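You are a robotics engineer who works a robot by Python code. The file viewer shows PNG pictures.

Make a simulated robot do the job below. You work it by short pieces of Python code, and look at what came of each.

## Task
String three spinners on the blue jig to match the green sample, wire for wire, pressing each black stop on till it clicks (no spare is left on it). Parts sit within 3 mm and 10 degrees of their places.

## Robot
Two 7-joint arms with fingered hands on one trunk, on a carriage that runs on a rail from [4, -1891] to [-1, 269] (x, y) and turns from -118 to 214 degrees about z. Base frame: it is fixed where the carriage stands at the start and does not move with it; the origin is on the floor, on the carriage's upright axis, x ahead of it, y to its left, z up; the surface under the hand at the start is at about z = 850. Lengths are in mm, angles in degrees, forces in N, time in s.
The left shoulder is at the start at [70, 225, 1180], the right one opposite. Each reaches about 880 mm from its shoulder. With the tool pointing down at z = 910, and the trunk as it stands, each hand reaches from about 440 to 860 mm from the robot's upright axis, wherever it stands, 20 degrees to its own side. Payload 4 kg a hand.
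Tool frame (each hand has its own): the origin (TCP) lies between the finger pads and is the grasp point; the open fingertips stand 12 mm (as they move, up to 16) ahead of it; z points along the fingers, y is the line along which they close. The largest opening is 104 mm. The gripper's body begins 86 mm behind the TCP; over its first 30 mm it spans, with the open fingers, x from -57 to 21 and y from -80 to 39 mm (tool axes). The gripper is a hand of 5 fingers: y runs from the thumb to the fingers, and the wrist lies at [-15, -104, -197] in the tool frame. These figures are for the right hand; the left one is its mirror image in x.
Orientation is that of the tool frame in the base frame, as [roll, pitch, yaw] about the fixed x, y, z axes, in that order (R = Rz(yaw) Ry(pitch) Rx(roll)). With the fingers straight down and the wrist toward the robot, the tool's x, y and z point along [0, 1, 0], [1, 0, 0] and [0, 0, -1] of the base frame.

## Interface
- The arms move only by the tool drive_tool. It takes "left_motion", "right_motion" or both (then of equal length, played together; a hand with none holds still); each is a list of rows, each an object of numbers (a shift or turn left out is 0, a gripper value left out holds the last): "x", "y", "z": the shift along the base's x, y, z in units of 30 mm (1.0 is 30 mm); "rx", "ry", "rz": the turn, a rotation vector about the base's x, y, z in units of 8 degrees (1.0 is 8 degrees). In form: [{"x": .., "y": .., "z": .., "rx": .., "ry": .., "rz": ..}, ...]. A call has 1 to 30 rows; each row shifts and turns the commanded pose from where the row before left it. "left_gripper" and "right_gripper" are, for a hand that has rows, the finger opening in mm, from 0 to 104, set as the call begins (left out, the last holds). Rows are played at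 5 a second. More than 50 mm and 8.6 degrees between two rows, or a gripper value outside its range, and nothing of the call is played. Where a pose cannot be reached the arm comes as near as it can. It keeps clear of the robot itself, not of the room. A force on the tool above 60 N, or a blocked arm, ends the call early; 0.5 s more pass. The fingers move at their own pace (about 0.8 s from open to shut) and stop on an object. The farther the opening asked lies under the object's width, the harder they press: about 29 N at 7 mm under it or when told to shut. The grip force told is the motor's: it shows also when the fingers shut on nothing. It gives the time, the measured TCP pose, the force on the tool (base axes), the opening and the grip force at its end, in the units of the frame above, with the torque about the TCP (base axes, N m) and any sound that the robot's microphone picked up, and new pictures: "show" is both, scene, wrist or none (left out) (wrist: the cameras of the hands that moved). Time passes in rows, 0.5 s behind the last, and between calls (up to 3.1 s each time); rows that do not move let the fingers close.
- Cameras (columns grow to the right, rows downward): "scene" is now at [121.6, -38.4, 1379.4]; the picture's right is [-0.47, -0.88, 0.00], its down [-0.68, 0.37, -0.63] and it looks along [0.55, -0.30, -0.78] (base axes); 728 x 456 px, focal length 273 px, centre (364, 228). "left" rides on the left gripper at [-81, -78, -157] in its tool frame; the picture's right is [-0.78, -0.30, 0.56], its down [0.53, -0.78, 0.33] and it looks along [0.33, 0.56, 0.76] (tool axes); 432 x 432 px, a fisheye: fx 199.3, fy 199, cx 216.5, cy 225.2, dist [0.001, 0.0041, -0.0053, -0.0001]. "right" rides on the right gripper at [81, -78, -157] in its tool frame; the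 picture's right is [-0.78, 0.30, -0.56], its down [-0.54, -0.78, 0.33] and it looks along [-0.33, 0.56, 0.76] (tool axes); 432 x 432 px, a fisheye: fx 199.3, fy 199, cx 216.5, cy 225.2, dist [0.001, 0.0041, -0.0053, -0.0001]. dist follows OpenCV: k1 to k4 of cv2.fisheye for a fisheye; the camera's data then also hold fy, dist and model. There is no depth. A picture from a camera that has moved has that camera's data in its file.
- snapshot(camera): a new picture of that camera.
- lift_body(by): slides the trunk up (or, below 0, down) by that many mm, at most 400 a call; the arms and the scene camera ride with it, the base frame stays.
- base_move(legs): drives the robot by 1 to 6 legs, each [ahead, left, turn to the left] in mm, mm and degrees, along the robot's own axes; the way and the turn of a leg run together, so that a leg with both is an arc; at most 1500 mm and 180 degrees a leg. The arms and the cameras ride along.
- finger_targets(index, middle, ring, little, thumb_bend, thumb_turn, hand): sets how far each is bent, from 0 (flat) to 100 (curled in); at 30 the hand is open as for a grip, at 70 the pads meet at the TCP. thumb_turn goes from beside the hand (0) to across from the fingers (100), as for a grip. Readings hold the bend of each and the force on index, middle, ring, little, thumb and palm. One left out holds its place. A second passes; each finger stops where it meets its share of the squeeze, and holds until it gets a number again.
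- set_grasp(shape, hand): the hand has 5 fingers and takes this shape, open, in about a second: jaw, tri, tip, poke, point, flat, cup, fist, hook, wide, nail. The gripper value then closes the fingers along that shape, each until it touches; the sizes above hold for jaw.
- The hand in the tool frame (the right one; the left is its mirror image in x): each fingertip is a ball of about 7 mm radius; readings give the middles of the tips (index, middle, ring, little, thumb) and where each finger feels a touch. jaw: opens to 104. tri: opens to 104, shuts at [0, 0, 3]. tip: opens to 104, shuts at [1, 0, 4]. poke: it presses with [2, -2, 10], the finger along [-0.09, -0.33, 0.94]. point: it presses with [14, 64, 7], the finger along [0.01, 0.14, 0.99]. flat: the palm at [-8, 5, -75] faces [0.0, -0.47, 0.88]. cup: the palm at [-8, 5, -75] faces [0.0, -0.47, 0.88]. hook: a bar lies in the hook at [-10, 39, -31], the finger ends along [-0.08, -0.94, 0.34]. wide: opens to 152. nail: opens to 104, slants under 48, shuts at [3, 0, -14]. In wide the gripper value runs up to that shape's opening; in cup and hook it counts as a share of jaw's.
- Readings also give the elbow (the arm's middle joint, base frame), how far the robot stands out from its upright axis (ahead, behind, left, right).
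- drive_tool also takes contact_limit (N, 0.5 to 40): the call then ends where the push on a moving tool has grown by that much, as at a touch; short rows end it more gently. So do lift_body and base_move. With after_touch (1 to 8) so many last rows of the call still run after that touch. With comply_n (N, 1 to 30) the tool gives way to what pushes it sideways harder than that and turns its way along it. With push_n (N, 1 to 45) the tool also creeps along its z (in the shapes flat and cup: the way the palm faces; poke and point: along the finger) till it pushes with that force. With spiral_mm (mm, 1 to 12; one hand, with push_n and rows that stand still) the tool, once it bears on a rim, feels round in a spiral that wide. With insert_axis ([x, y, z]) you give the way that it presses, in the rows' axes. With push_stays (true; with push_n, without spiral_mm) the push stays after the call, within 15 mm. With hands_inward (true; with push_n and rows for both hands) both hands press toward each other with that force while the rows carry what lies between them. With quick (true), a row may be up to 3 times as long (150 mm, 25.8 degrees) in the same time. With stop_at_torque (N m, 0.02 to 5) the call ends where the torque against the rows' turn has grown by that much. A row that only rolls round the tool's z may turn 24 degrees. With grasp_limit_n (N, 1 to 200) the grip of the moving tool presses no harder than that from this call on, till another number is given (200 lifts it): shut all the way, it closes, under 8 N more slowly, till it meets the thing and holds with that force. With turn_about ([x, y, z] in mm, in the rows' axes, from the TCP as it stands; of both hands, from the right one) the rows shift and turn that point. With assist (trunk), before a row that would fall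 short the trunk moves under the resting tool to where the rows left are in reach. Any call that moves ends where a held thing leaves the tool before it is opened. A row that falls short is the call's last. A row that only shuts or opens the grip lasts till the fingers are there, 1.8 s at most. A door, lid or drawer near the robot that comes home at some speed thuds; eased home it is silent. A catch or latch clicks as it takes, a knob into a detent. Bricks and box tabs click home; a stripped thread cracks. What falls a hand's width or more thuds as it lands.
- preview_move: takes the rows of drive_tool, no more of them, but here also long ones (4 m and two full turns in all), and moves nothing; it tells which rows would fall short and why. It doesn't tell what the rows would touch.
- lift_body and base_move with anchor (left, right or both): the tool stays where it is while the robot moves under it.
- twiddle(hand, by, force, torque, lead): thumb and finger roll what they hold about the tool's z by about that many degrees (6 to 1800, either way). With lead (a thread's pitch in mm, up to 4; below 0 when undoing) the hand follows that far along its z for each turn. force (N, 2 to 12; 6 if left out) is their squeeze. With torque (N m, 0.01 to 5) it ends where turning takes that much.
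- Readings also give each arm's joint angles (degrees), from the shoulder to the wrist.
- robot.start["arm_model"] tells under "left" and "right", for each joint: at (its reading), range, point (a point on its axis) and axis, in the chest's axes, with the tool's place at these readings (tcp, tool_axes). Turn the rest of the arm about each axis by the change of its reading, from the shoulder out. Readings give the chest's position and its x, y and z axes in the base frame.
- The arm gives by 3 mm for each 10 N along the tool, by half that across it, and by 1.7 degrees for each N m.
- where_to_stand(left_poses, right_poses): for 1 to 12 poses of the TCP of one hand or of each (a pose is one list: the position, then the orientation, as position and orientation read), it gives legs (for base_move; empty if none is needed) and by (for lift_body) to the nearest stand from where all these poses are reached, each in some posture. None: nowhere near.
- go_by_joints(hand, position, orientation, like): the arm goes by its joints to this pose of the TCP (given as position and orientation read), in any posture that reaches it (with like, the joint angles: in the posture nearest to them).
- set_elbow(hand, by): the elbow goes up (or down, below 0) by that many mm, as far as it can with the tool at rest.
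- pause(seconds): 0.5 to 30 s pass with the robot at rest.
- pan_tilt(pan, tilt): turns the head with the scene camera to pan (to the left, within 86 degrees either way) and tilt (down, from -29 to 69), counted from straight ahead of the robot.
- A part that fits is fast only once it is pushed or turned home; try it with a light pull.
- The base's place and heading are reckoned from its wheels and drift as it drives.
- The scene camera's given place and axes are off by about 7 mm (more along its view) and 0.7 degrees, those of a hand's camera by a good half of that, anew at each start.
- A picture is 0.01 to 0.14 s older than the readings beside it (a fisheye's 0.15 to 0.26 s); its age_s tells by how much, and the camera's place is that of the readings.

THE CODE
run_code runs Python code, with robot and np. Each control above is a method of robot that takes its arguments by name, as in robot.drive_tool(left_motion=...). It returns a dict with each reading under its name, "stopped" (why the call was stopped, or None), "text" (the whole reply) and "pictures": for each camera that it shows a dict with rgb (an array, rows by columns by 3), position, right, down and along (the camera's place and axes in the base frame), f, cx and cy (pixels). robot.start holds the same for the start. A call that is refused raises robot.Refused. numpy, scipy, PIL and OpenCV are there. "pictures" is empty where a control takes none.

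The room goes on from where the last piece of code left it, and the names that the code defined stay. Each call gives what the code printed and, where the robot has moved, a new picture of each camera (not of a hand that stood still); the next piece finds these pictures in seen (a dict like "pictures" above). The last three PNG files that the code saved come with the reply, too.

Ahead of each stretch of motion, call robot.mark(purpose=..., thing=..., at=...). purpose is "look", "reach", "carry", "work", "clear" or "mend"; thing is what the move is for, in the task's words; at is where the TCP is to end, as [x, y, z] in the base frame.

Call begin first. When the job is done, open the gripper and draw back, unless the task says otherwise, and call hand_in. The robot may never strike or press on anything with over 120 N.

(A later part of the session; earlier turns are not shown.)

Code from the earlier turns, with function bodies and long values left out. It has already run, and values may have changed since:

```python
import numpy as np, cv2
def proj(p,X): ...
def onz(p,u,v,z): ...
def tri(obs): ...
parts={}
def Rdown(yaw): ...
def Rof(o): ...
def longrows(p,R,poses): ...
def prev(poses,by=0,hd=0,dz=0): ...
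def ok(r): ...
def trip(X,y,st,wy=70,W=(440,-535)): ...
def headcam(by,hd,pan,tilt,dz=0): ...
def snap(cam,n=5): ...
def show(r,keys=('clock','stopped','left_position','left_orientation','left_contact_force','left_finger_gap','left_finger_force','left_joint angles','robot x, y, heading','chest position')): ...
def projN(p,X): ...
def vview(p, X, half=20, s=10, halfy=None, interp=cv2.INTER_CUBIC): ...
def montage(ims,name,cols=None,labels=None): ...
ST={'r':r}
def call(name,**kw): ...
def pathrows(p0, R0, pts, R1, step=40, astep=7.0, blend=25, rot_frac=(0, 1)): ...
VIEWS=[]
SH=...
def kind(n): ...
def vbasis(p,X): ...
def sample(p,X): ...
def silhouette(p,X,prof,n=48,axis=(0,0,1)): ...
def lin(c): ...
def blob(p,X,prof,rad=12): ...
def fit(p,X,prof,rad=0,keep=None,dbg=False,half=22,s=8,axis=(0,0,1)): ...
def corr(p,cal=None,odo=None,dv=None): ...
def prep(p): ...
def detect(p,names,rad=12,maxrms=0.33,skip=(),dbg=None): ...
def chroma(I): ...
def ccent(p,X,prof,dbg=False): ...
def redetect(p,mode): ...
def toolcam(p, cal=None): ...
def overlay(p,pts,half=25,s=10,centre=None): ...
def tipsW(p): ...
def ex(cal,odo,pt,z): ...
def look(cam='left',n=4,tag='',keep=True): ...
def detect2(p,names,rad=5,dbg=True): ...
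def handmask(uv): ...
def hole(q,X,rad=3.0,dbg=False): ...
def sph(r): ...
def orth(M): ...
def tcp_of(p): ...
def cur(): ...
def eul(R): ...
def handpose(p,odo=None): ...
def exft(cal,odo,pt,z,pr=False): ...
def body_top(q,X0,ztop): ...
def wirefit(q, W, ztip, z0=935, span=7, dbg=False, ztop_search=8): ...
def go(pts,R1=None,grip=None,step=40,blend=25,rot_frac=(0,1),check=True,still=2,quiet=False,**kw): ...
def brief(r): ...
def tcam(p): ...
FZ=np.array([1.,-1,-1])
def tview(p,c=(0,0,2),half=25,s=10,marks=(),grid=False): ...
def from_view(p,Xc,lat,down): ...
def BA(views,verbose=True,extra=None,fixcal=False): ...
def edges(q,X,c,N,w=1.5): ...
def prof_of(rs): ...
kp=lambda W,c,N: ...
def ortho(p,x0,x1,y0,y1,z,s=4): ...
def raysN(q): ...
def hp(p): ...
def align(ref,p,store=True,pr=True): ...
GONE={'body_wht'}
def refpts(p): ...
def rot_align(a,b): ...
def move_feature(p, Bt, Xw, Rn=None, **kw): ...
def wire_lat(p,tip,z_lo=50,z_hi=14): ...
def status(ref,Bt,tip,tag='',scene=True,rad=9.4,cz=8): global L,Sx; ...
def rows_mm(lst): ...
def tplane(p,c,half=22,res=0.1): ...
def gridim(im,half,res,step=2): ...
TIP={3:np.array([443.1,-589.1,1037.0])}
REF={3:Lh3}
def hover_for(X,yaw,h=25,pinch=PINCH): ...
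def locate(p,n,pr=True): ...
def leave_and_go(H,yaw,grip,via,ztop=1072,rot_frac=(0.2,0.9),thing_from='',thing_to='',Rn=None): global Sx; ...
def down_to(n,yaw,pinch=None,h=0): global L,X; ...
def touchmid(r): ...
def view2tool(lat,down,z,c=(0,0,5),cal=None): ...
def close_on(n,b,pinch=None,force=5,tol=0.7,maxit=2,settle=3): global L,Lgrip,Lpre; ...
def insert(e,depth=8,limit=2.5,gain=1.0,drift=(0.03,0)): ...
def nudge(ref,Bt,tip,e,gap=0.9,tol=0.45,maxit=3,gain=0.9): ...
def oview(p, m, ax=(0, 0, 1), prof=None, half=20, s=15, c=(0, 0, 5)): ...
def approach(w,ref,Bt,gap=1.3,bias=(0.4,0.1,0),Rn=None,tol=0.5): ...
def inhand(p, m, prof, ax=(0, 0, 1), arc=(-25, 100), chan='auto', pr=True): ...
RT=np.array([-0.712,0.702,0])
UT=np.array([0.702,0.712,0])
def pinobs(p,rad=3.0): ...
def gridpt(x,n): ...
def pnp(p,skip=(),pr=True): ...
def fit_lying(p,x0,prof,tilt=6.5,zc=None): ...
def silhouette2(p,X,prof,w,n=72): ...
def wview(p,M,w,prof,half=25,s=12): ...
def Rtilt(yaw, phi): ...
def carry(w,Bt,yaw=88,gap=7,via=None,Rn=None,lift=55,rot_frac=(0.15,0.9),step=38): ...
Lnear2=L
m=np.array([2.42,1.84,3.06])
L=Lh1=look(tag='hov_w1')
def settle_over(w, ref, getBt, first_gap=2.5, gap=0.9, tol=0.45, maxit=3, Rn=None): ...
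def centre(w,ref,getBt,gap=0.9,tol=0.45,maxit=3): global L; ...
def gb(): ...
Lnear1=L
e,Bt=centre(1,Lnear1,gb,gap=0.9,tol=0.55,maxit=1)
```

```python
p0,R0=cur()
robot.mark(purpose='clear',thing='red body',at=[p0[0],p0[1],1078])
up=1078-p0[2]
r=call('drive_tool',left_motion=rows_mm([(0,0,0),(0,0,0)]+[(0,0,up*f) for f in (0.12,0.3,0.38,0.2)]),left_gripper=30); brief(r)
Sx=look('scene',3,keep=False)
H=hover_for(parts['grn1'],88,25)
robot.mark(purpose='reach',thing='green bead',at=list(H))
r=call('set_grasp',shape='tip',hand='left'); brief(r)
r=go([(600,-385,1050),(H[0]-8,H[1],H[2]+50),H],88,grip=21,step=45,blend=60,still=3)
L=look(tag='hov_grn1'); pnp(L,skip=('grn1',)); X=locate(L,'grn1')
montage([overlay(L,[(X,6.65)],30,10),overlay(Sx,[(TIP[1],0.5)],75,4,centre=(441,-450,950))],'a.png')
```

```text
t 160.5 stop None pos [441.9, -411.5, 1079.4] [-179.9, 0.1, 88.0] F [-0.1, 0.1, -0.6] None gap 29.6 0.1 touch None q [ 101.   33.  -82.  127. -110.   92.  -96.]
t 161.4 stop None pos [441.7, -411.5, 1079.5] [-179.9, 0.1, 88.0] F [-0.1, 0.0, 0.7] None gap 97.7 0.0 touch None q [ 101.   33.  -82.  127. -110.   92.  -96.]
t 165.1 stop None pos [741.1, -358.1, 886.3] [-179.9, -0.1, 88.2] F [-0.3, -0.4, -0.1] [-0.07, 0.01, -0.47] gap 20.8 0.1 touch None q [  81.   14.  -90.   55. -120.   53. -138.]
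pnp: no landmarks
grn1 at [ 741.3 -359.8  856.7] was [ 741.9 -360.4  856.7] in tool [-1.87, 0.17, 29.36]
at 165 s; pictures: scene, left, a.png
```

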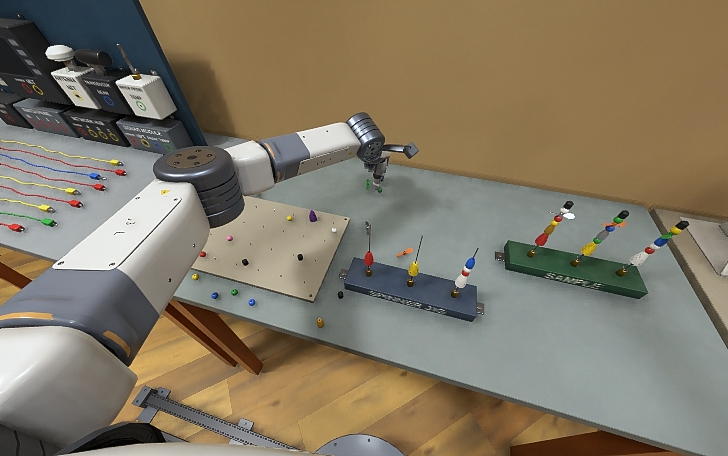

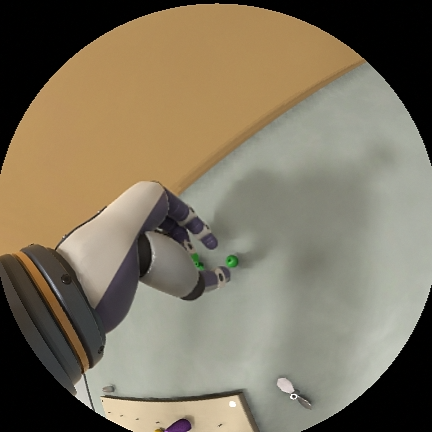

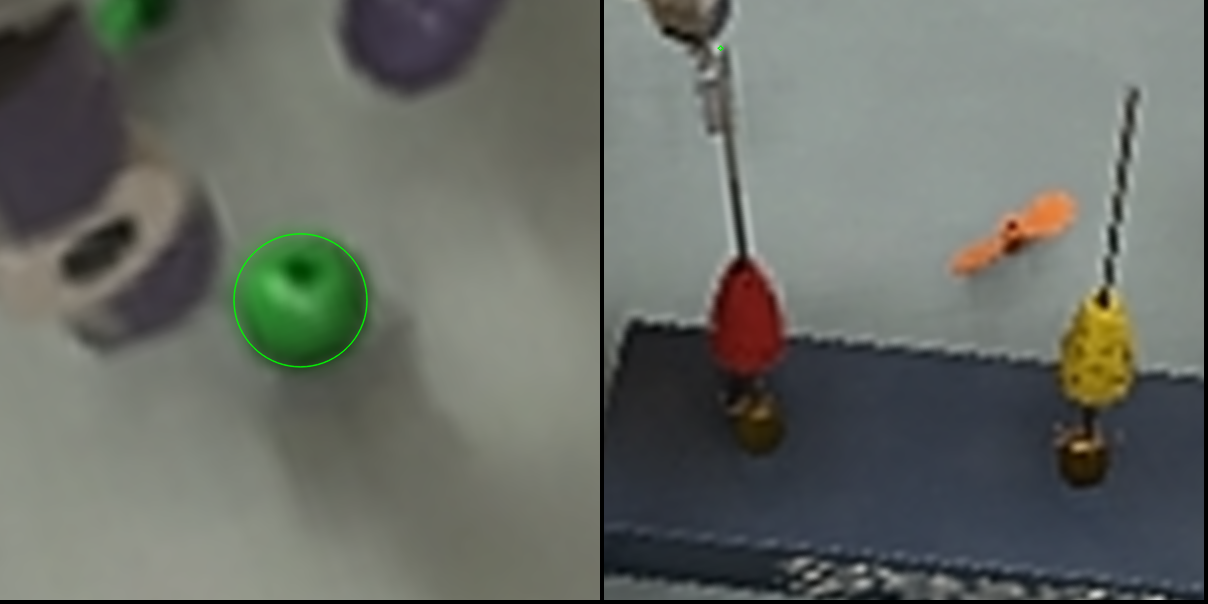

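```python
PINCH=np.array([0.3,0.45,5.6])
parts['grn1']=X; Lhov=L
robot.mark(purpose='reach',thing='green bead',at=list(X+[0,0,5.6]))
r=move_feature(L,PINCH,X+[0,0,0.3],Rdown(88),step=8,contact_limit=3,still=3)
L=look(tag='at_grn1')
d0=np.r_[(np.array(L['r']['left_position'])-tcp_of(L)[0])/2,0,0,0]; L['dv']=d0
X2=locate(L,'grn1')
Xt,res=tri([(corr(Lhov),*ccent(corr(Lhov),X,SH['bead'])['uv']),(corr(L),*ccent(corr(L),X2,SH['bead'])['uv'])]); print(Xt,res)
montage([overlay(L,[(X2,6.65)],30,10)],'a.png')
```

```text
shift [-0.4, -2.08, -23.47]
t 166.9 stop None pos [740.8, -361.0, 862.2] [179.8, 0.4, 87.8] F [0.2, 0.4, 1.4] [-0.37, 0.0, 0.63] gap 20.9 0.0 touch [None, None, None, None, [-3.6, -21.7, 11.8]] q [  79.   13.  -91.   53. -120.   50. -138.]
grn1 at [ 741.7 -361.3  856.7] was [ 741.3 -359.8  856.7] in tool [0.14, 0.85, 5.46]
[ 744.1 -358.2  851.4] [0.7, 0.7]
at 167 s; pictures: scene, left, a.png
```

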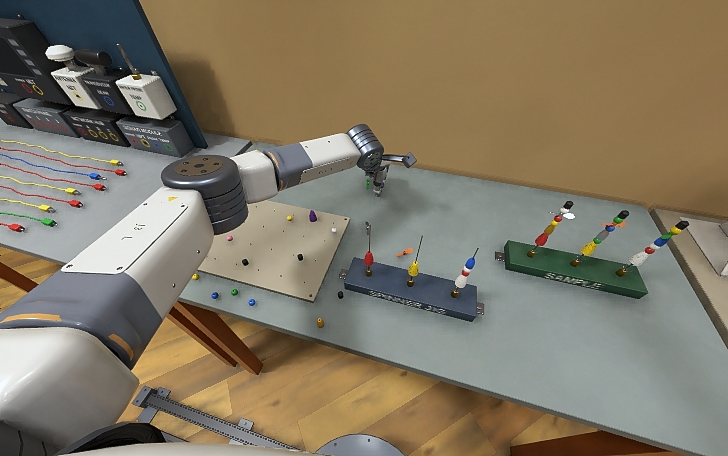

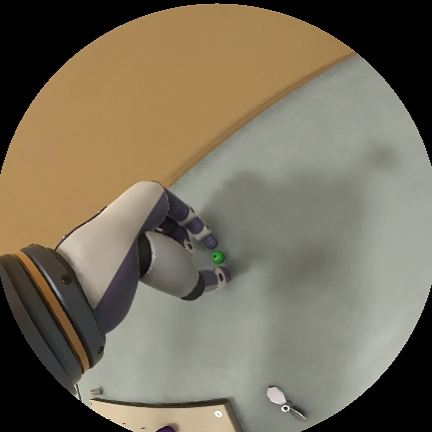

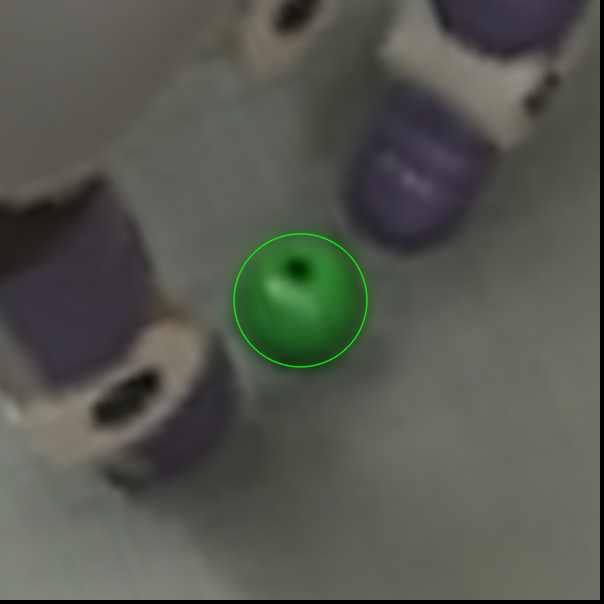

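```python
parts['grn1']=X2; Lpre=L
robot.mark(purpose='reach',thing='green bead',at=list(X2+[0,0,6]))
r=call('drive_tool',left_motion=rows_mm([(0,0,0.5),(0,0,0),(0,0,0)]),left_gripper=0,grasp_limit_n=5); brief(r); print(r['left_fingertips'])
L=Lgrip=look(tag='grip_grn1',keep=False); print(touchmid(r))
m=np.array([0.1,0.4,5.9])
s=inhand(L,m,SH['bead'])
montage([oview(L,m,prof=SH['bead'])],'a.png')
```

```text
t 168.5 stop None pos [741.8, -360.9, 863.3] [179.8, 0.4, 87.7] F [0.0, -0.1, 0.1] [-0.34, 0.27, 0.98] gap 2.1 5.1 touch [[-0.2, 4.6, 6.4], None, None, None, [0.9, -6.6, 4.2]] q [  79.   13.  -91.   53. -120.   50. -138.]
[[-1.6, 10.1, 4.9], [9.2, -3.1, -53.5], [25.3, -7.4, -62.1], [36.7, -8.3, -66.5], [0.2, -12.2, 3.8]]
[ 0.3 -1.   5.3]
in-hand shift lat 0.16 down 0.39 rms 0.16
at 169 s; pictures: scene, left, a.png
```

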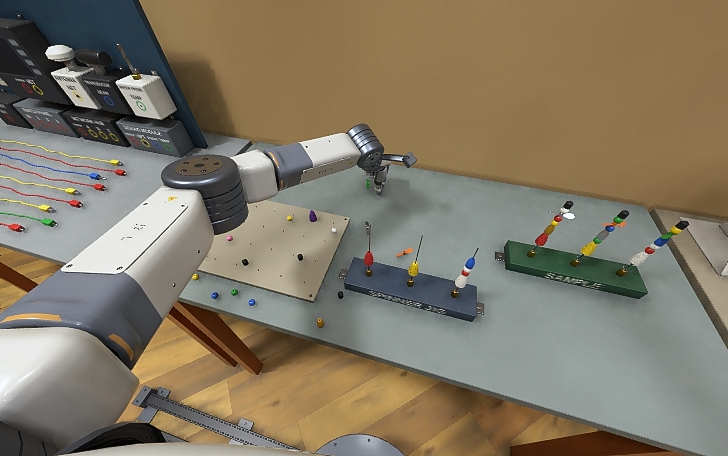

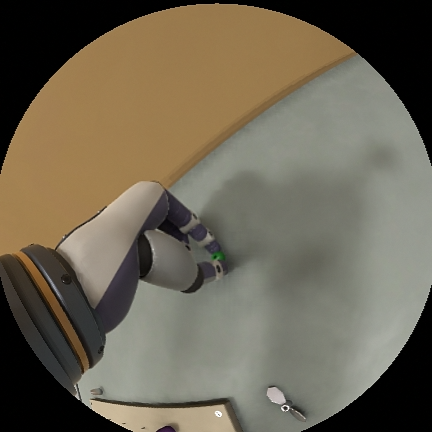

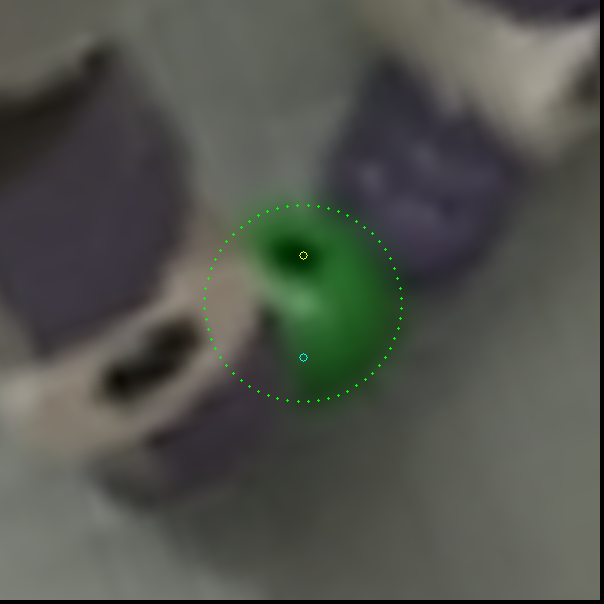

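```python
for p,nm in ((Lhov,'hov'),(Lpre,'pre')):
    q=corr(p); f=fit(q,parts['grn1'],SH['bead'],rad=2); c=ccent(q,parts['grn1'],SH['bead']); h=hole(q,f['X']+[0,0,5.5]); a,r_,d,D=vbasis(q,f['X'])
    print(nm,'dil',round(f['dil'],2),'rms',round(f['rms'],2),'area diam',2*np.sqrt(c['area']/np.pi),'hole rel',((h['X']-f['X'])@r_).round(2),((h['X']-f['X'])@d).round(2))
for p in VIEWS:
    if p['tag'] in('at_red1','hov_red1'):
        q=corr(p); X0=parts['red1']; f=fit(q,X0,SH['bead'],rad=2); c=ccent(q,X0,SH['bead']); h=hole(q,f['X']+[0,0,5.5]); a,r_,d,D=vbasis(q,f['X'])
        print(p['tag'],'dil',round(f['dil'],2),'area diam',2*np.sqrt(c['area']/np.pi),'hole rel',((h['X']-f['X'])@r_).round(2),((h['X']-f['X'])@d).round(2))
L=look(keep=False,n=6); q=tcam(L); 
for ch in('auto','chroma'): s=inhand(L,m,SH['bead'],chan=ch)
h=hole(q,(m-[0,0,5.5])*FZ); a,r_,d,D=vbasis(q,m*FZ); print('hole rel to m',((h['X']-m*FZ)@r_).round(2),((h['X']-m*FZ)@d).round(2))
```

```text
hov dil 0.12 rms 0.22 area diam 13.540190487706978 hole rel -0.4 -3.01
pre dil 0.1 rms 0.33 area diam 13.73068085536682 hole rel -0.1 -3.4
hov_red1 dil 0.13 area diam 13.09383565192451 hole rel -0.0 -3.59
at_red1 dil -0.02 area diam 13.540825745908045 hole rel -0.2 -3.79
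in-hand shift lat 0.18 down 0.40 rms 0.14
in-hand shift lat -0.43 down -0.05 rms 0.17
hole rel to m -0.5 -3.13
at 169 s; pictures: none, as the robot has not moved
```

```python
GONE.add('grn1')
m=np.array([0.2,0.0,6.1]); LAT0=0.0
def gbead(ch='chroma',pr=True):
    s=inhand(L,m,SH['bead'],chan=ch,pr=False); q=tcam(L); h=hole(q,(m-[0,0,5.5])*FZ); a,r_,d,D=vbasis(q,m*FZ); hl=(h['X']-m*FZ)@r_; hd=(h['X']-m*FZ)@d
    if pr: print('  in hand',s.round(2).tolist(),'top hole',hl.round(2),hd.round(2))
    return m+[0,0,6.4]+s[0]*RT-s[1]/0.81*UT
Bt=gbead()
robot.mark(purpose='carry',thing='green bead to wire 2',at=[441.8,-499.4,1056])
r=carry(2,Bt,88,gap=7,via=[(590,-435,1075),(490,-475,1088)],lift=55)
L=look(keep=False); Bt=gbead(); e=status(Lnear2,Bt,TIP[2],scene=False)
montage([oview(L,m,prof=SH['bead'])],'a.png')
```

```text
in hand [-0.09, -0.31] top hole -0.2 -3.42
t 172.2 stop None pos [438.3, -497.9, 1057.9] [-179.9, -0.2, 88.0] F [-0.3, 0.2, 0.6] [0.03, 0.35, -0.34] gap 2.8 5.2 touch [[-0.9, 5.9, 6.6], None, None, None, [-1.4, -5.4, 5.0]] q [ 101.   17.  -85.  120. -114.   94.  -87.]
  in hand [0.57, 0.09] top hole 0.2 -3.92
align 17859 cc 0.87 [-0.63 -0.83  0.52  0.01 -0.03 -0.02] sd [0.04 0.06 0.04 0.01 0.01 0.01]
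hole-tip (world) [-1.77, 0.21, 7.09] eul [-179.8   -0.3   88. ]
at 172 s; pictures: scene, left, b.png, a.png
```

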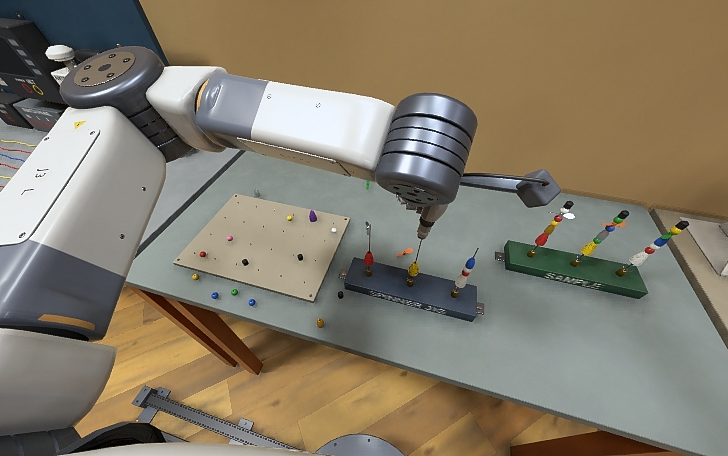

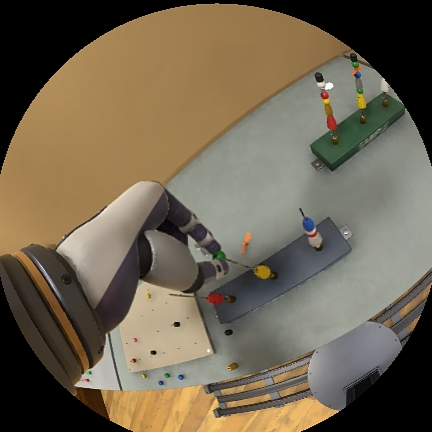

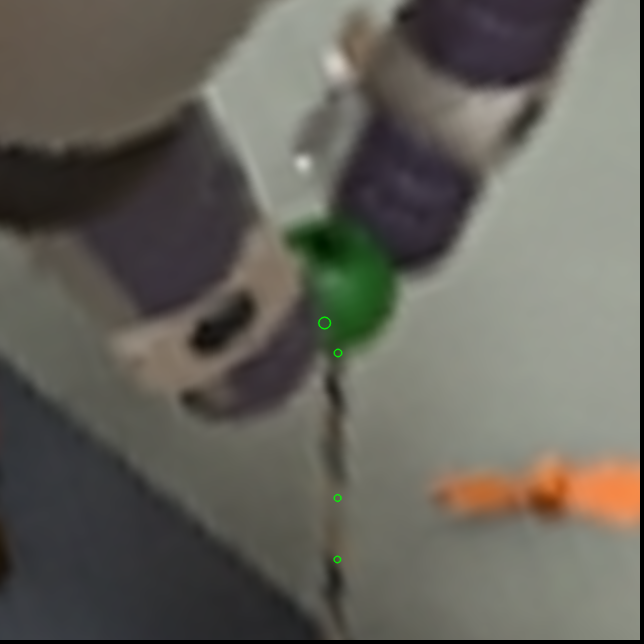

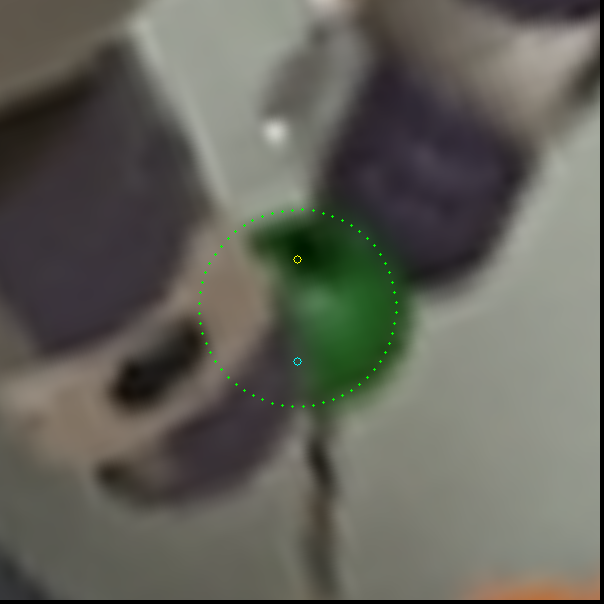

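```python
def gbead(ch='chroma',pr=True,g=0.6):
    s=inhand(L,m,SH['bead'],chan=ch,pr=False); q=tcam(L); h=hole(q,(m-[0,0,5.5])*FZ); a,r_,d,D=vbasis(q,m*FZ); hl=(h['X']-m*FZ)@r_; hd=(h['X']-m*FZ)@d
    tl=np.clip(s[0]-hl-0.1,-1.2,1.2); td=np.clip(s[1]-(hd+3.55),-1.2,1.2)
    if pr: print('  in hand',s.round(2).tolist(),'top hole',hl.round(2),hd.round(2),'tilt',tl.round(2),td.round(2))
    return m+[0,0,6.4]+(s[0]+g*tl)*RT-(s[1]+0.5*g*td)/0.81*UT
robot.mark(purpose='carry',thing='green bead to wire 2',at=[441.8,-499.4,1050])
e,Bt=settle_over(2,Lnear2,gbead,first_gap=2.2,gap=0.9,tol=0.7,maxit=1)
```

```text
in hand [0.54, 0.14] top hole 0.2 -3.92 tilt 0.24 0.52
shift [1.87, 0.05, -4.89]
t 173.2 stop None pos [442.7, -498.7, 1051.9] [-179.9, -0.2, 88.0] F [-1.2, 0.0, 0.4] [0.13, 0.17, 0.06] gap 2.8 4.9 touch [[-0.9, 6.6, 6.6], None, None, None, [-1.6, -5.5, 5.1]] q [ 100.   17.  -86.  120. -115.   94.  -87.]
  in hand [0.56, 0.16] top hole 0.3 -3.82 tilt 0.16 0.43
hole-tip [1.11, -0.72, 1.8]
  in hand [0.58, 0.12] top hole 0.1 -3.92 tilt 0.38 0.49
hole-tip [-0.33, -0.12, 0.98]
at 174 s; pictures: scene, left, a.png
```

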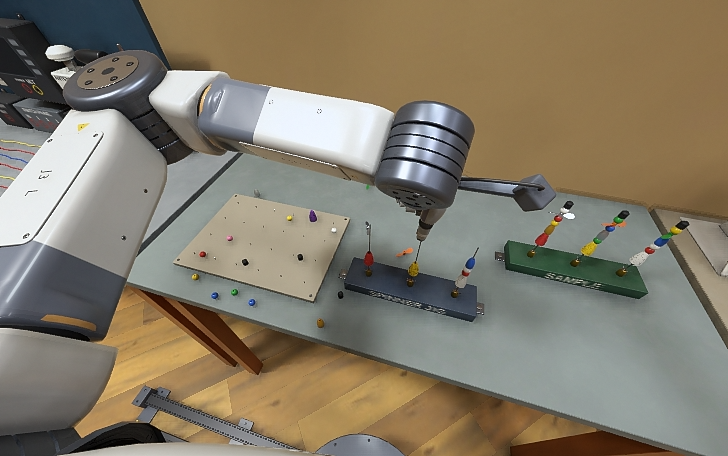

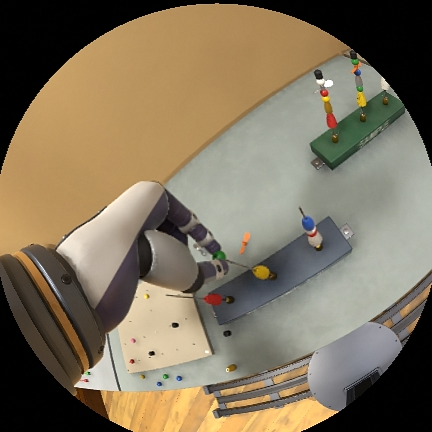

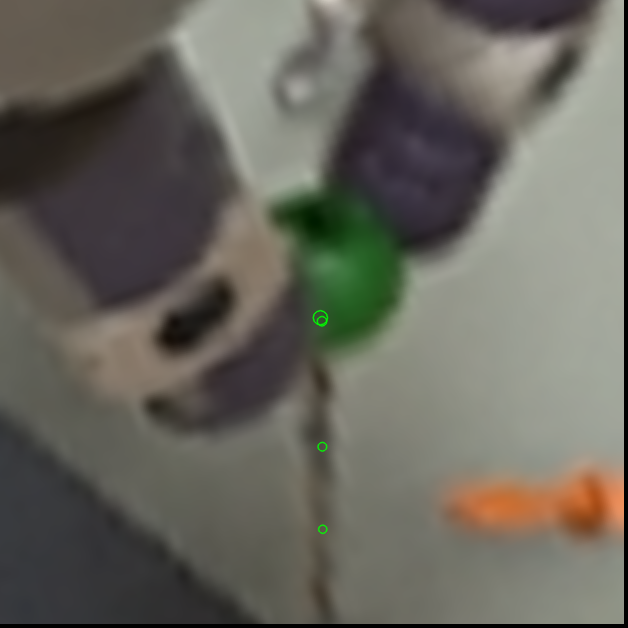

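```python
robot.mark(purpose='work',thing='thread green bead on wire 2',at=[441.8,-499.4,1021])
r=insert(e,depth=28,limit=2.5,gain=0.5,drift=(0.02,0))
e2=status(Lnear2,Bt,TIP[2],scene=False)
```

```text
t 176.9 stop None pos [442.2, -499.0, 1021.8] [-179.9, -0.3, 88.0] F [-1.8, -1.0, 0.1] None gap 1.7 5.3 touch [[-1.2, 5.1, 6.2], None, None, None, [0.4, -6.0, 5.2]] q [  98.   17.  -89.  121. -119.   92.  -85.]
align 16975 cc 0.83 [ 1.09 -0.21  2.37  0.08 -0.04 -0.01] sd [0.04 0.07 0.05 0.01 0.01 0.01]
hole-tip (world) [0.6, -0.59, -27.2] eul [-179.9   -0.3   88. ]
at 177 s; pictures: scene, left, b.png
```

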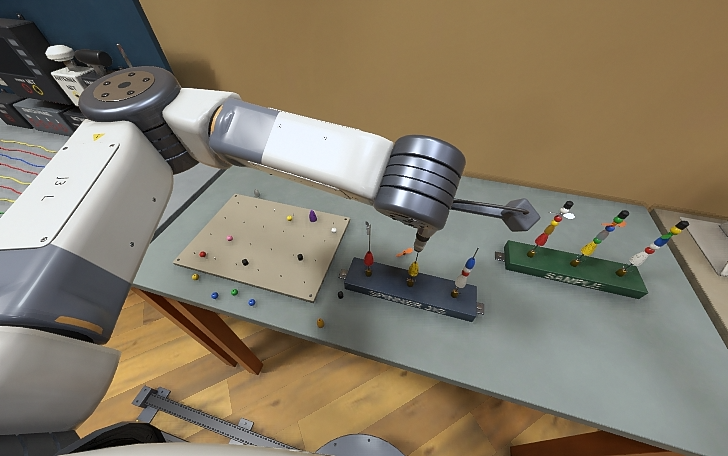

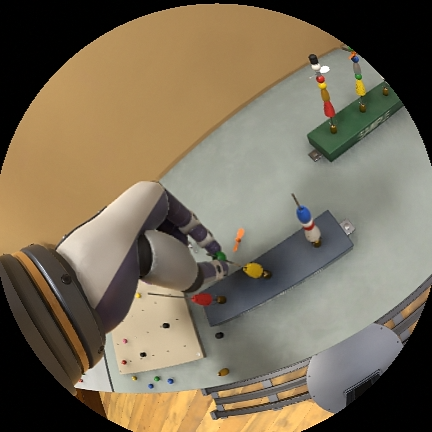

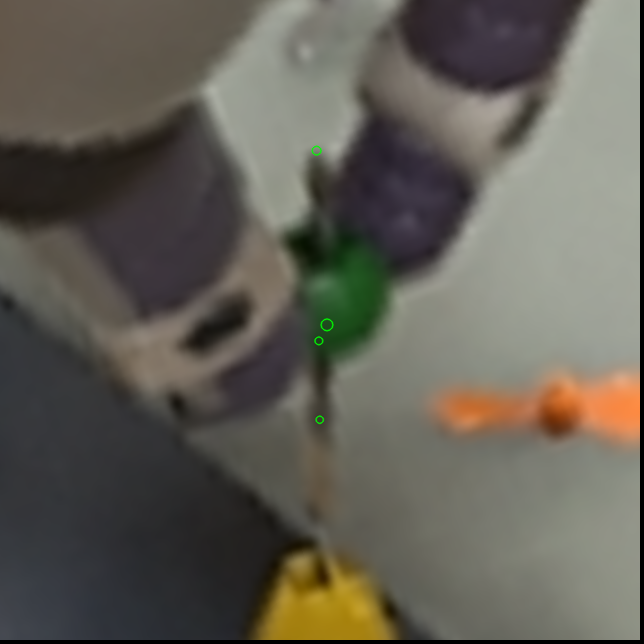

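```python
p0,R0=cur()
for yw in (110,120,130,140,150,160):
    poses=[(p0+[0,0,60],R0),((560,-250,1050),Rdown((88+yw)/2)),((624,-23,930),Rdown(yw)),((624,-23,866),Rdown(yw))]
    pr=robot.preview_move(left_motion=longrows(p0,R0,poses)); print(yw,pr.get('left hand would fall short'))
print(ST['r']['text'])
print([(p['tag'],p['cam'],p['stand']) for p in VIEWS])
```

```text
110 None
120 None
130 None
140 None
150 None
160 None
clock: 176.9
left_position: [442.2, -499.0, 1021.8]
left_orientation: [-179.9, -0.3, 88.0]
left_contact_force: [-1.8, -1.0, 0.1]
left_ft_torque: [0.01, 0.02, -0.03]
left_finger_gap: 1.7
left_finger_force: 5.3
left_shape: tip
left_bend: [66.0, 100.0, 100.0, 100.0, 69.0, 100.0]
left_finger forces: [4.9, 0.0, 0.0, 0.1, 5.5, 0.1]
left_fingertips: [[-1.6, 10.1, 4.9], [9.2, -2.4, -56.8], [24.5, -5.1, -63.2], [36.1, -6.5, -70.0], [0.2, -12.0, 4.1]]
left_touch: [[-1.2, 5.1, 6.2], -, -, -, [0.4, -6.0, 5.2]]
left_joint angles: [97.8, 16.7, -89.1, 120.9, -118.7, 92.5, -85.2]
left_elbow: [358.5, -162.3, 1221.4]
right_position: [466.1, -925.2, 1260.4]
right_orientation: [-180.0, -0.1, 96.9]
right_contact_force: [-1.3, 0.0, 0.7]
right_ft_torque: [0.0, 0.02, -0.05]
right_finger_gap: 103.3
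right_finger_force: 0.0
right_shape: jaw
right_bend: [30.0, 30.0, 30.0, 30.0, 30.0, 97.0]
right_finger forces: [0.1, 0.0, 0.0, 0.0, 0.1, 0.1]
right_fingertips: [[6.8, 57.8, 3.3], [-11.3, 58.5, 3.6], [-27.8, 59.5, -0.3], [-43.0, 56.5, -19.4], [-0.4, -59.1, 2.2]]
right_joint angles: [13.0, 101.4, 29.3, 101.2, 101.1, -92.6, 16.5]
right_elbow: [138.2, -1053.7, 1252.4]
left joints allow a turn about the tool's z of: [60.0, -310.0]
trunk travel left (down, up): [-673.0, 267.0]
robot x, y, heading: [0.8, -514.6, 6.8]
stands out: [488.0, 312.0, 1007.0, 1605.0]
chest position: [1.0, -509.3, 1178.5]
chest axes: [[0.9929, 0.1192, 0.0001], [-0.1192, 0.9929, 0.0], [-0.0001, 0.0, 1.0]]
head pan, tilt: [9.1, 48.1]
[('start', 'scene', 0), ('start', 'left', 0), ('start', 'right', 0), ('stand1', 'scene', 1), ('stand1', 'left', 1), ('stand1', 'right', 1), ('way1', 'left', 1), ('way1', 'scene', 1), ('hov_wb', 'left', 1), ('hov_wb', 'scene', 1), ('at_wb', 'left', 1), ('hov_wb2', 'left', 1), ('at_wb2', 'left', 1), ('way2', 'left', 1), ('hov_w3', 'left', 1), ('hov_red1', 'left', 1), ('at_red1', 'left', 1), ('hov_wht2', 'left', 1), ('at_wht2', 'left', 1), ('hov_ob', 'left', 1), ('at_oval_blu', 'left', 1), ('hov_yb', 'left', 1), ('at_body_yel', 'left', 1), ('lying1', 'left', 1), ('hov_yb2', 'left', 1), ('at_yb2', 'left', 1), ('hov_w2', 'left', 1), ('hov_rb', 'left', 1), ('at_body_red', 'left', 1), ('hov_w1', 'left', 1), ('hov_grn1', 'left', 1), ('at_grn1', 'left', 1)]
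at 177 s; pictures: scene
```

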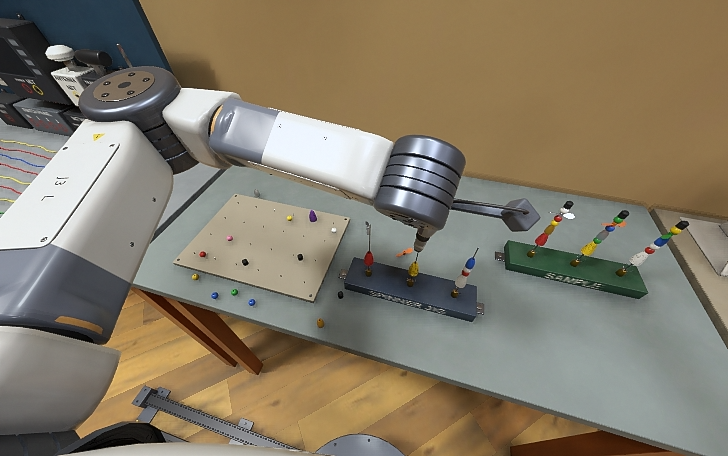

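```python
for yw in (140,150,160,170):
    poses=[(p0+[0,0,60],R0),((560,-250,1050),Rdown((88+yw)/2)),((624,-23,930),Rdown(yw)),((624,-23,866),Rdown(yw)),((624,-23,930),Rdown(yw)),((520,-330,1090),Rdown(105)),((442,-499,1070),Rdown(88)),((442,-499,1010),Rdown(88))]
    pr=robot.preview_move(left_motion=longrows(p0,R0,poses)); print(yw,pr.get('left hand would fall short'))
print(pr['text'])
V={ (p['tag'],p['cam']):p for p in VIEWS}
ims=[ortho(V[k],570,680,-80,40,862,4) for k in (('start','left'),('way1','left'),('hov_rb','left'),('stand1','scene'))]
montage(ims,'a.png',cols=2)
```

```text
140 None
150 None
160 None
170 None
every row is in reach
left fingertips at the last pose, as now bent (base frame): [[454.0, -500.0, 1007.0], [442.0, -489.0, 1069.0], [440.0, -473.0, 1076.0], [439.0, -461.0, 1082.0], [432.0, -498.0, 1008.0]]
at 177 s; pictures: scene, a.png
```

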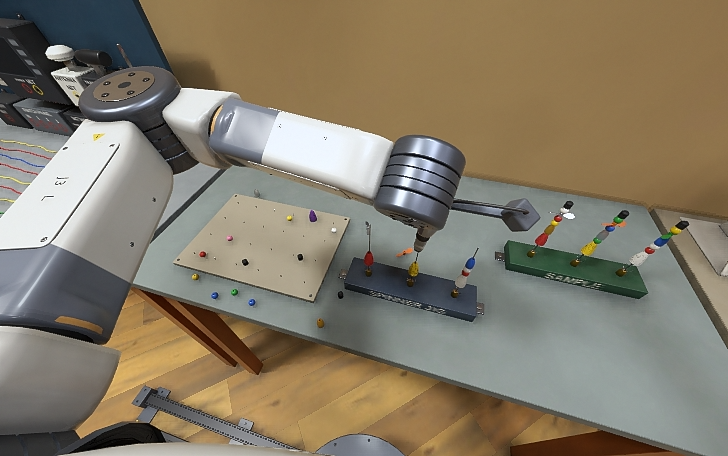

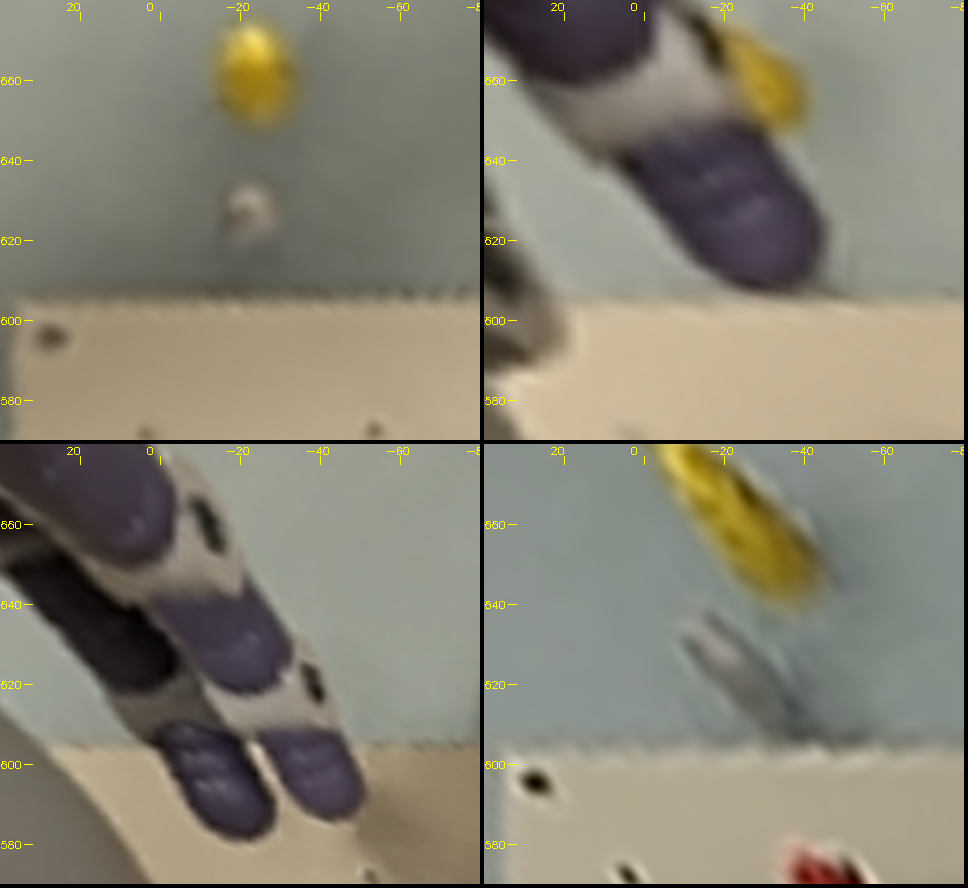

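```python
POV=np.array([0.3,0.45,4.0])
H=hover_for(parts['oval_sil'],165,26,POV)
r=leave_and_go(H,165,21,[(520,-330,1075),(H[0]-6,H[1]-14,H[2]+60)],thing_from='green bead',thing_to='silver oval',rot_frac=(0.1,0.85))
L=look(tag='hov_os'); pnp(L); q=corr(L); h=hole(q,parts['oval_sil']+[0,0,11.8],rad=5); Xh=onz(q,*h['uv'],874.5); print(Xh,h['s'])
f=fit(q,parts['oval_sil'],SH['oval'],rad=3,dbg=True); print(onz(q,*f['uv'],862.7),f['rms'],f['dil'])
montage([wview(L,np.r_[Xh[:2],862.7],np.array([0,0,1.]),SH['oval'],25,12),f['im'],overlay(Sx,[(TIP[2],0.5)],75,4,centre=(441,-490,950))],'a.png')
```

```text
t 182.9 stop None pos [625.0, -24.9, 895.4] [179.9, 0.0, 165.1] F [-0.1, -0.3, 0.3] [0.09, -0.4, -0.29] gap 22.1 0.0 touch None q [  84.   42.  -95.   68. -128.   85.  -80.]
pnp {'yel1': 0.33, 'yel2': 0.21, 'red2': 0.21, 'pink': 0.61, 'stop2': 0.09} pins [0.26 0.07 0.13 0.17 0.42 0.15 0.29] dv [-0.61  1.24  0.26  0.05 -0.01  0.1 ] sd [0.28 0.19 0.34]
[626.3 -22.3 874.5] 0.20903699965949762
[625.5 -24.8 862.7] 0.36979383765980567 0.06131409078496206
at 183 s; pictures: scene, left, a.png
```

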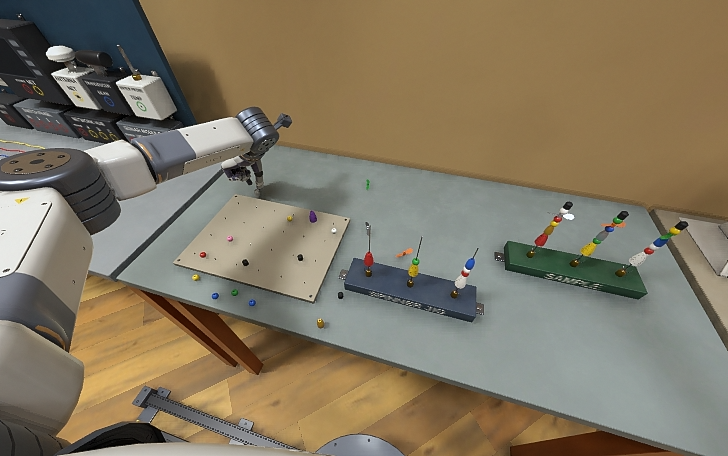

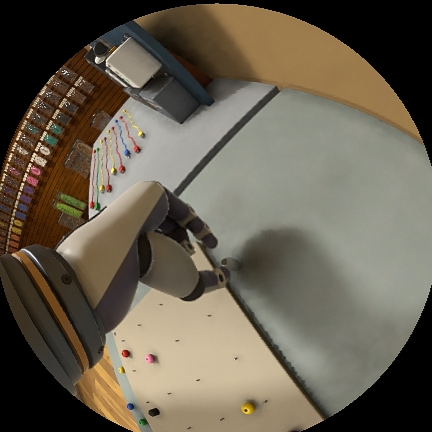

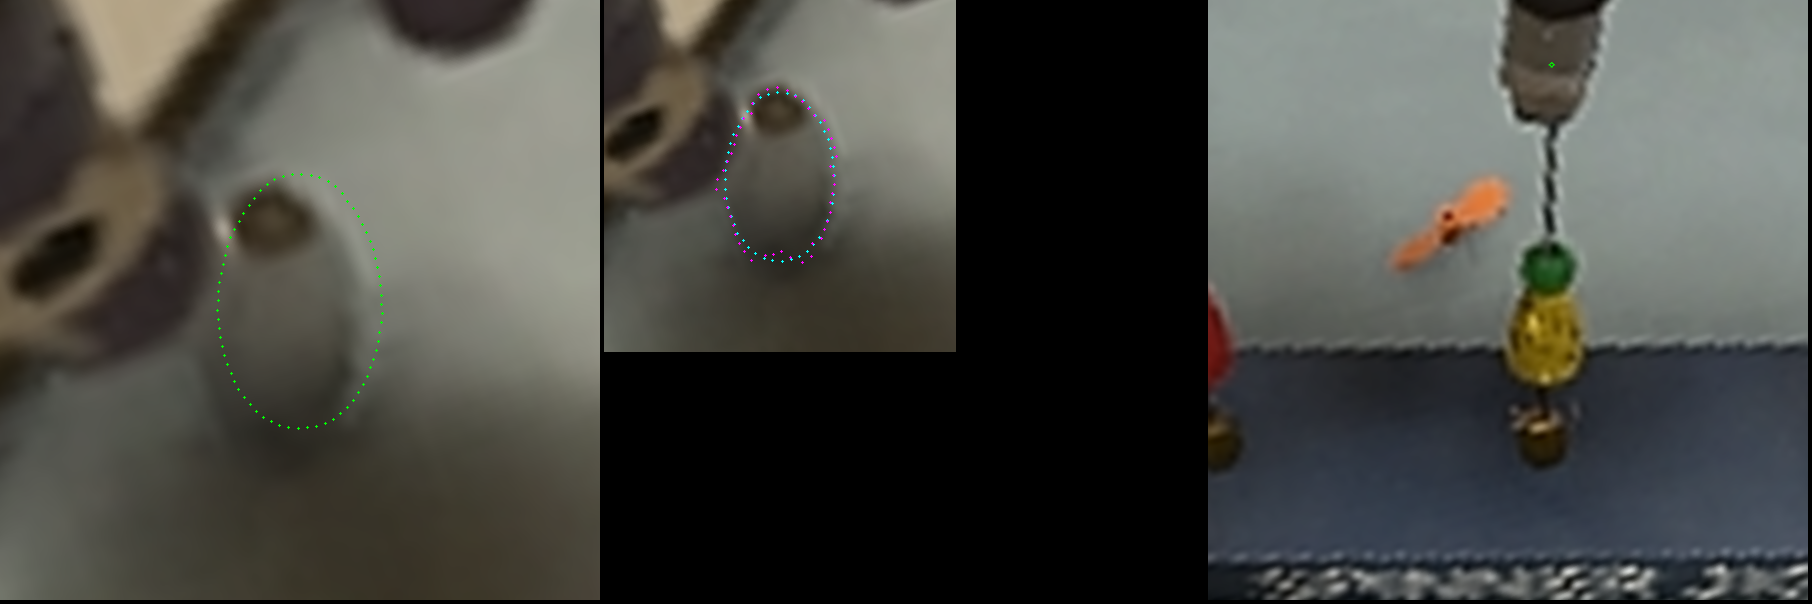

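```python
def topdisc(q,X,z=12.7,rad=3):
    # centre of the dark top face of the silver oval
    X=np.array(X,float)+[0,0,z]; a,r,d,D=vbasis(q,X); g=np.arange(-9,9.01,0.1); gx,gy=np.meshgrid(g,g)
    I=sample(q,X+gx[...,None]*r+gy[...,None]*d); Y=np.log(np.maximum(I[...,2],1)+10)
    k=abs(a[2]); ker=(np.hypot(gx,gy/k)<3.3).astype(float); ring=((np.hypot(gx,gy/k)>4.2)&(np.hypot(gx,gy/k)<5.4)).astype(float)
    K=(ring/ring.sum()-ker/ker.sum())[30:-30,30:-30]; S=cv2.filter2D(Y,-1,K); S[np.hypot(gx,gy)>rad]=-9
    i=np.unravel_index(S.argmax(),S.shape); Xn=X+gx[i]*r+gy[i]*d
    return dict(X=Xn,uv=proj(q,Xn),s=S[i])
Xs=onz(q,*f['uv'],862.7); t=topdisc(q,Xs); Xt=onz(q,*t['uv'],875.4); print(Xs,Xt,t['s'])
parts['oval_sil']=np.r_[(Xs[:2]+Xt[:2])/2,862.7]
robot.mark(purpose='reach',thing='silver oval',at=list(parts['oval_sil']+[0,0,4]))
b=down_to('oval_sil',165,POV)
q=corr(L); t=topdisc(q,parts['oval_sil']); Xt=onz(q,*t['uv'],875.4); f=fit(q,parts['oval_sil'],SH['oval'],dbg=True); T,R=handpose(L)
print('top',Xt,R.T@(Xt-T),'sil',R.T@(onz(q,*f['uv'],862.7)-T))
montage([oview(L,b,prof=SH['oval'],half=22,s=14),f['im']],'a.png')
```

```text
[625.5 -24.8 862.7] [625.  -23.8 875.4] 0.7279765392788806
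shift [-1.12, -0.82, -27.7]
t 184.7 stop None pos [626.9, -24.7, 867.7] [179.8, 0.0, 165.1] F [1.0, 0.5, 0.5] [-0.25, 0.45, 0.16] gap 22.1 0.1 touch None q [  81.   41.  -95.   66. -129.   82.  -79.]
pnp {'yel1': 0.24, 'yel2': 0.61, 'red2': 0.15, 'pink': 0.61} pins [0.16 0.41 0.09 0.15 0.17] dv [-0.14  0.88  1.12  0.03  0.01  0.04] sd [0.29 0.18 0.32]
part in tool (map) [1.05, -1.0, 4.55]
top [625.4 -23.6 875.4] [ 1.  -0.3 -8.2] sil [ 1.5 -0.6  4.5]
at 185 s; pictures: scene, left, a.png
```

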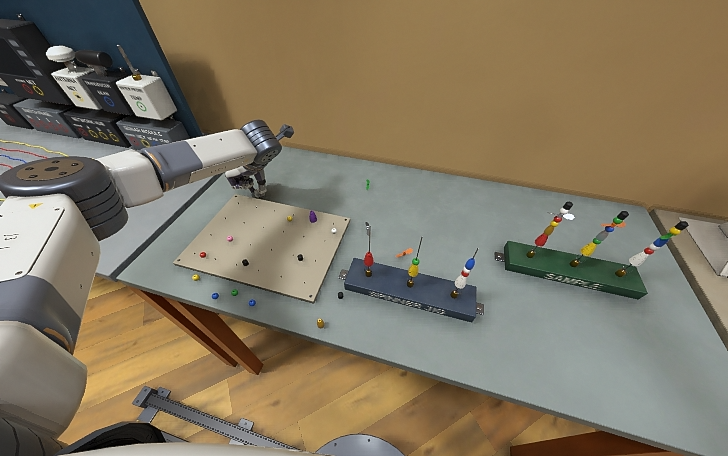

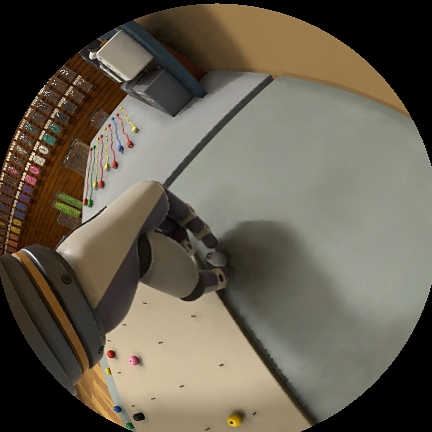

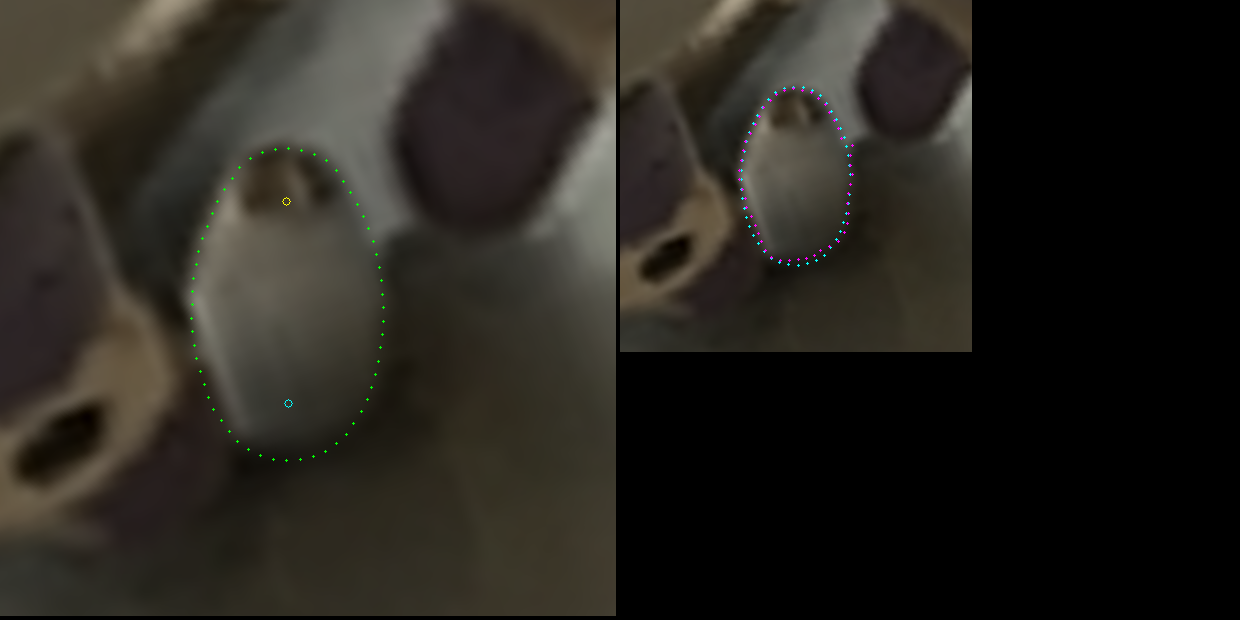

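```python
T,R=handpose(L); b=np.array([1.15,-0.65,4.5]); parts['oval_sil']=T+R@b; parts['oval_sil'][2]=862.7
b,c=close_on('oval_sil',b,POV,force=5,tol=0.8,maxit=1)
q=corr(L); T,R=handpose(L); t=topdisc(q,parts['oval_sil']); Xt=onz(q,*t['uv'],875.4); print('top in tool',(R.T@(Xt-T)).round(2))
montage([oview(Lpre,b,prof=SH['oval'],half=22,s=14),oview(L,b,prof=SH['oval'],half=22,s=14)],'a.png')
```

```text
centred by [-1.1, -0.85, -0.5]
now in tool [-0.06, -0.17, 3.36]
t 186.9 stop None pos [624.9, -24.5, 866.3] [179.8, 0.1, 165.3] F [1.0, -0.4, 0.6] [0.04, 0.1, 0.09] gap 10.8 2.7 touch [[-0.2, 5.1, 3.4], None, None, None, [-1.1, -7.5, 3.7]] q [  81.   41.  -95.   67. -129.   82.  -79.]
[[-1.3, 11.5, 4.1], [8.2, -4.5, -52.8], [24.6, -6.7, -61.0], [36.8, -7.7, -66.0], [0.3, -13.3, 2.1]]
old place in tool [0.02, -0.12, 3.52]
touch mid [-0.7 -1.2  3.5]
top in tool [ 0.8  0.  -9.2]
at 187 s; pictures: scene, left, a.png
```

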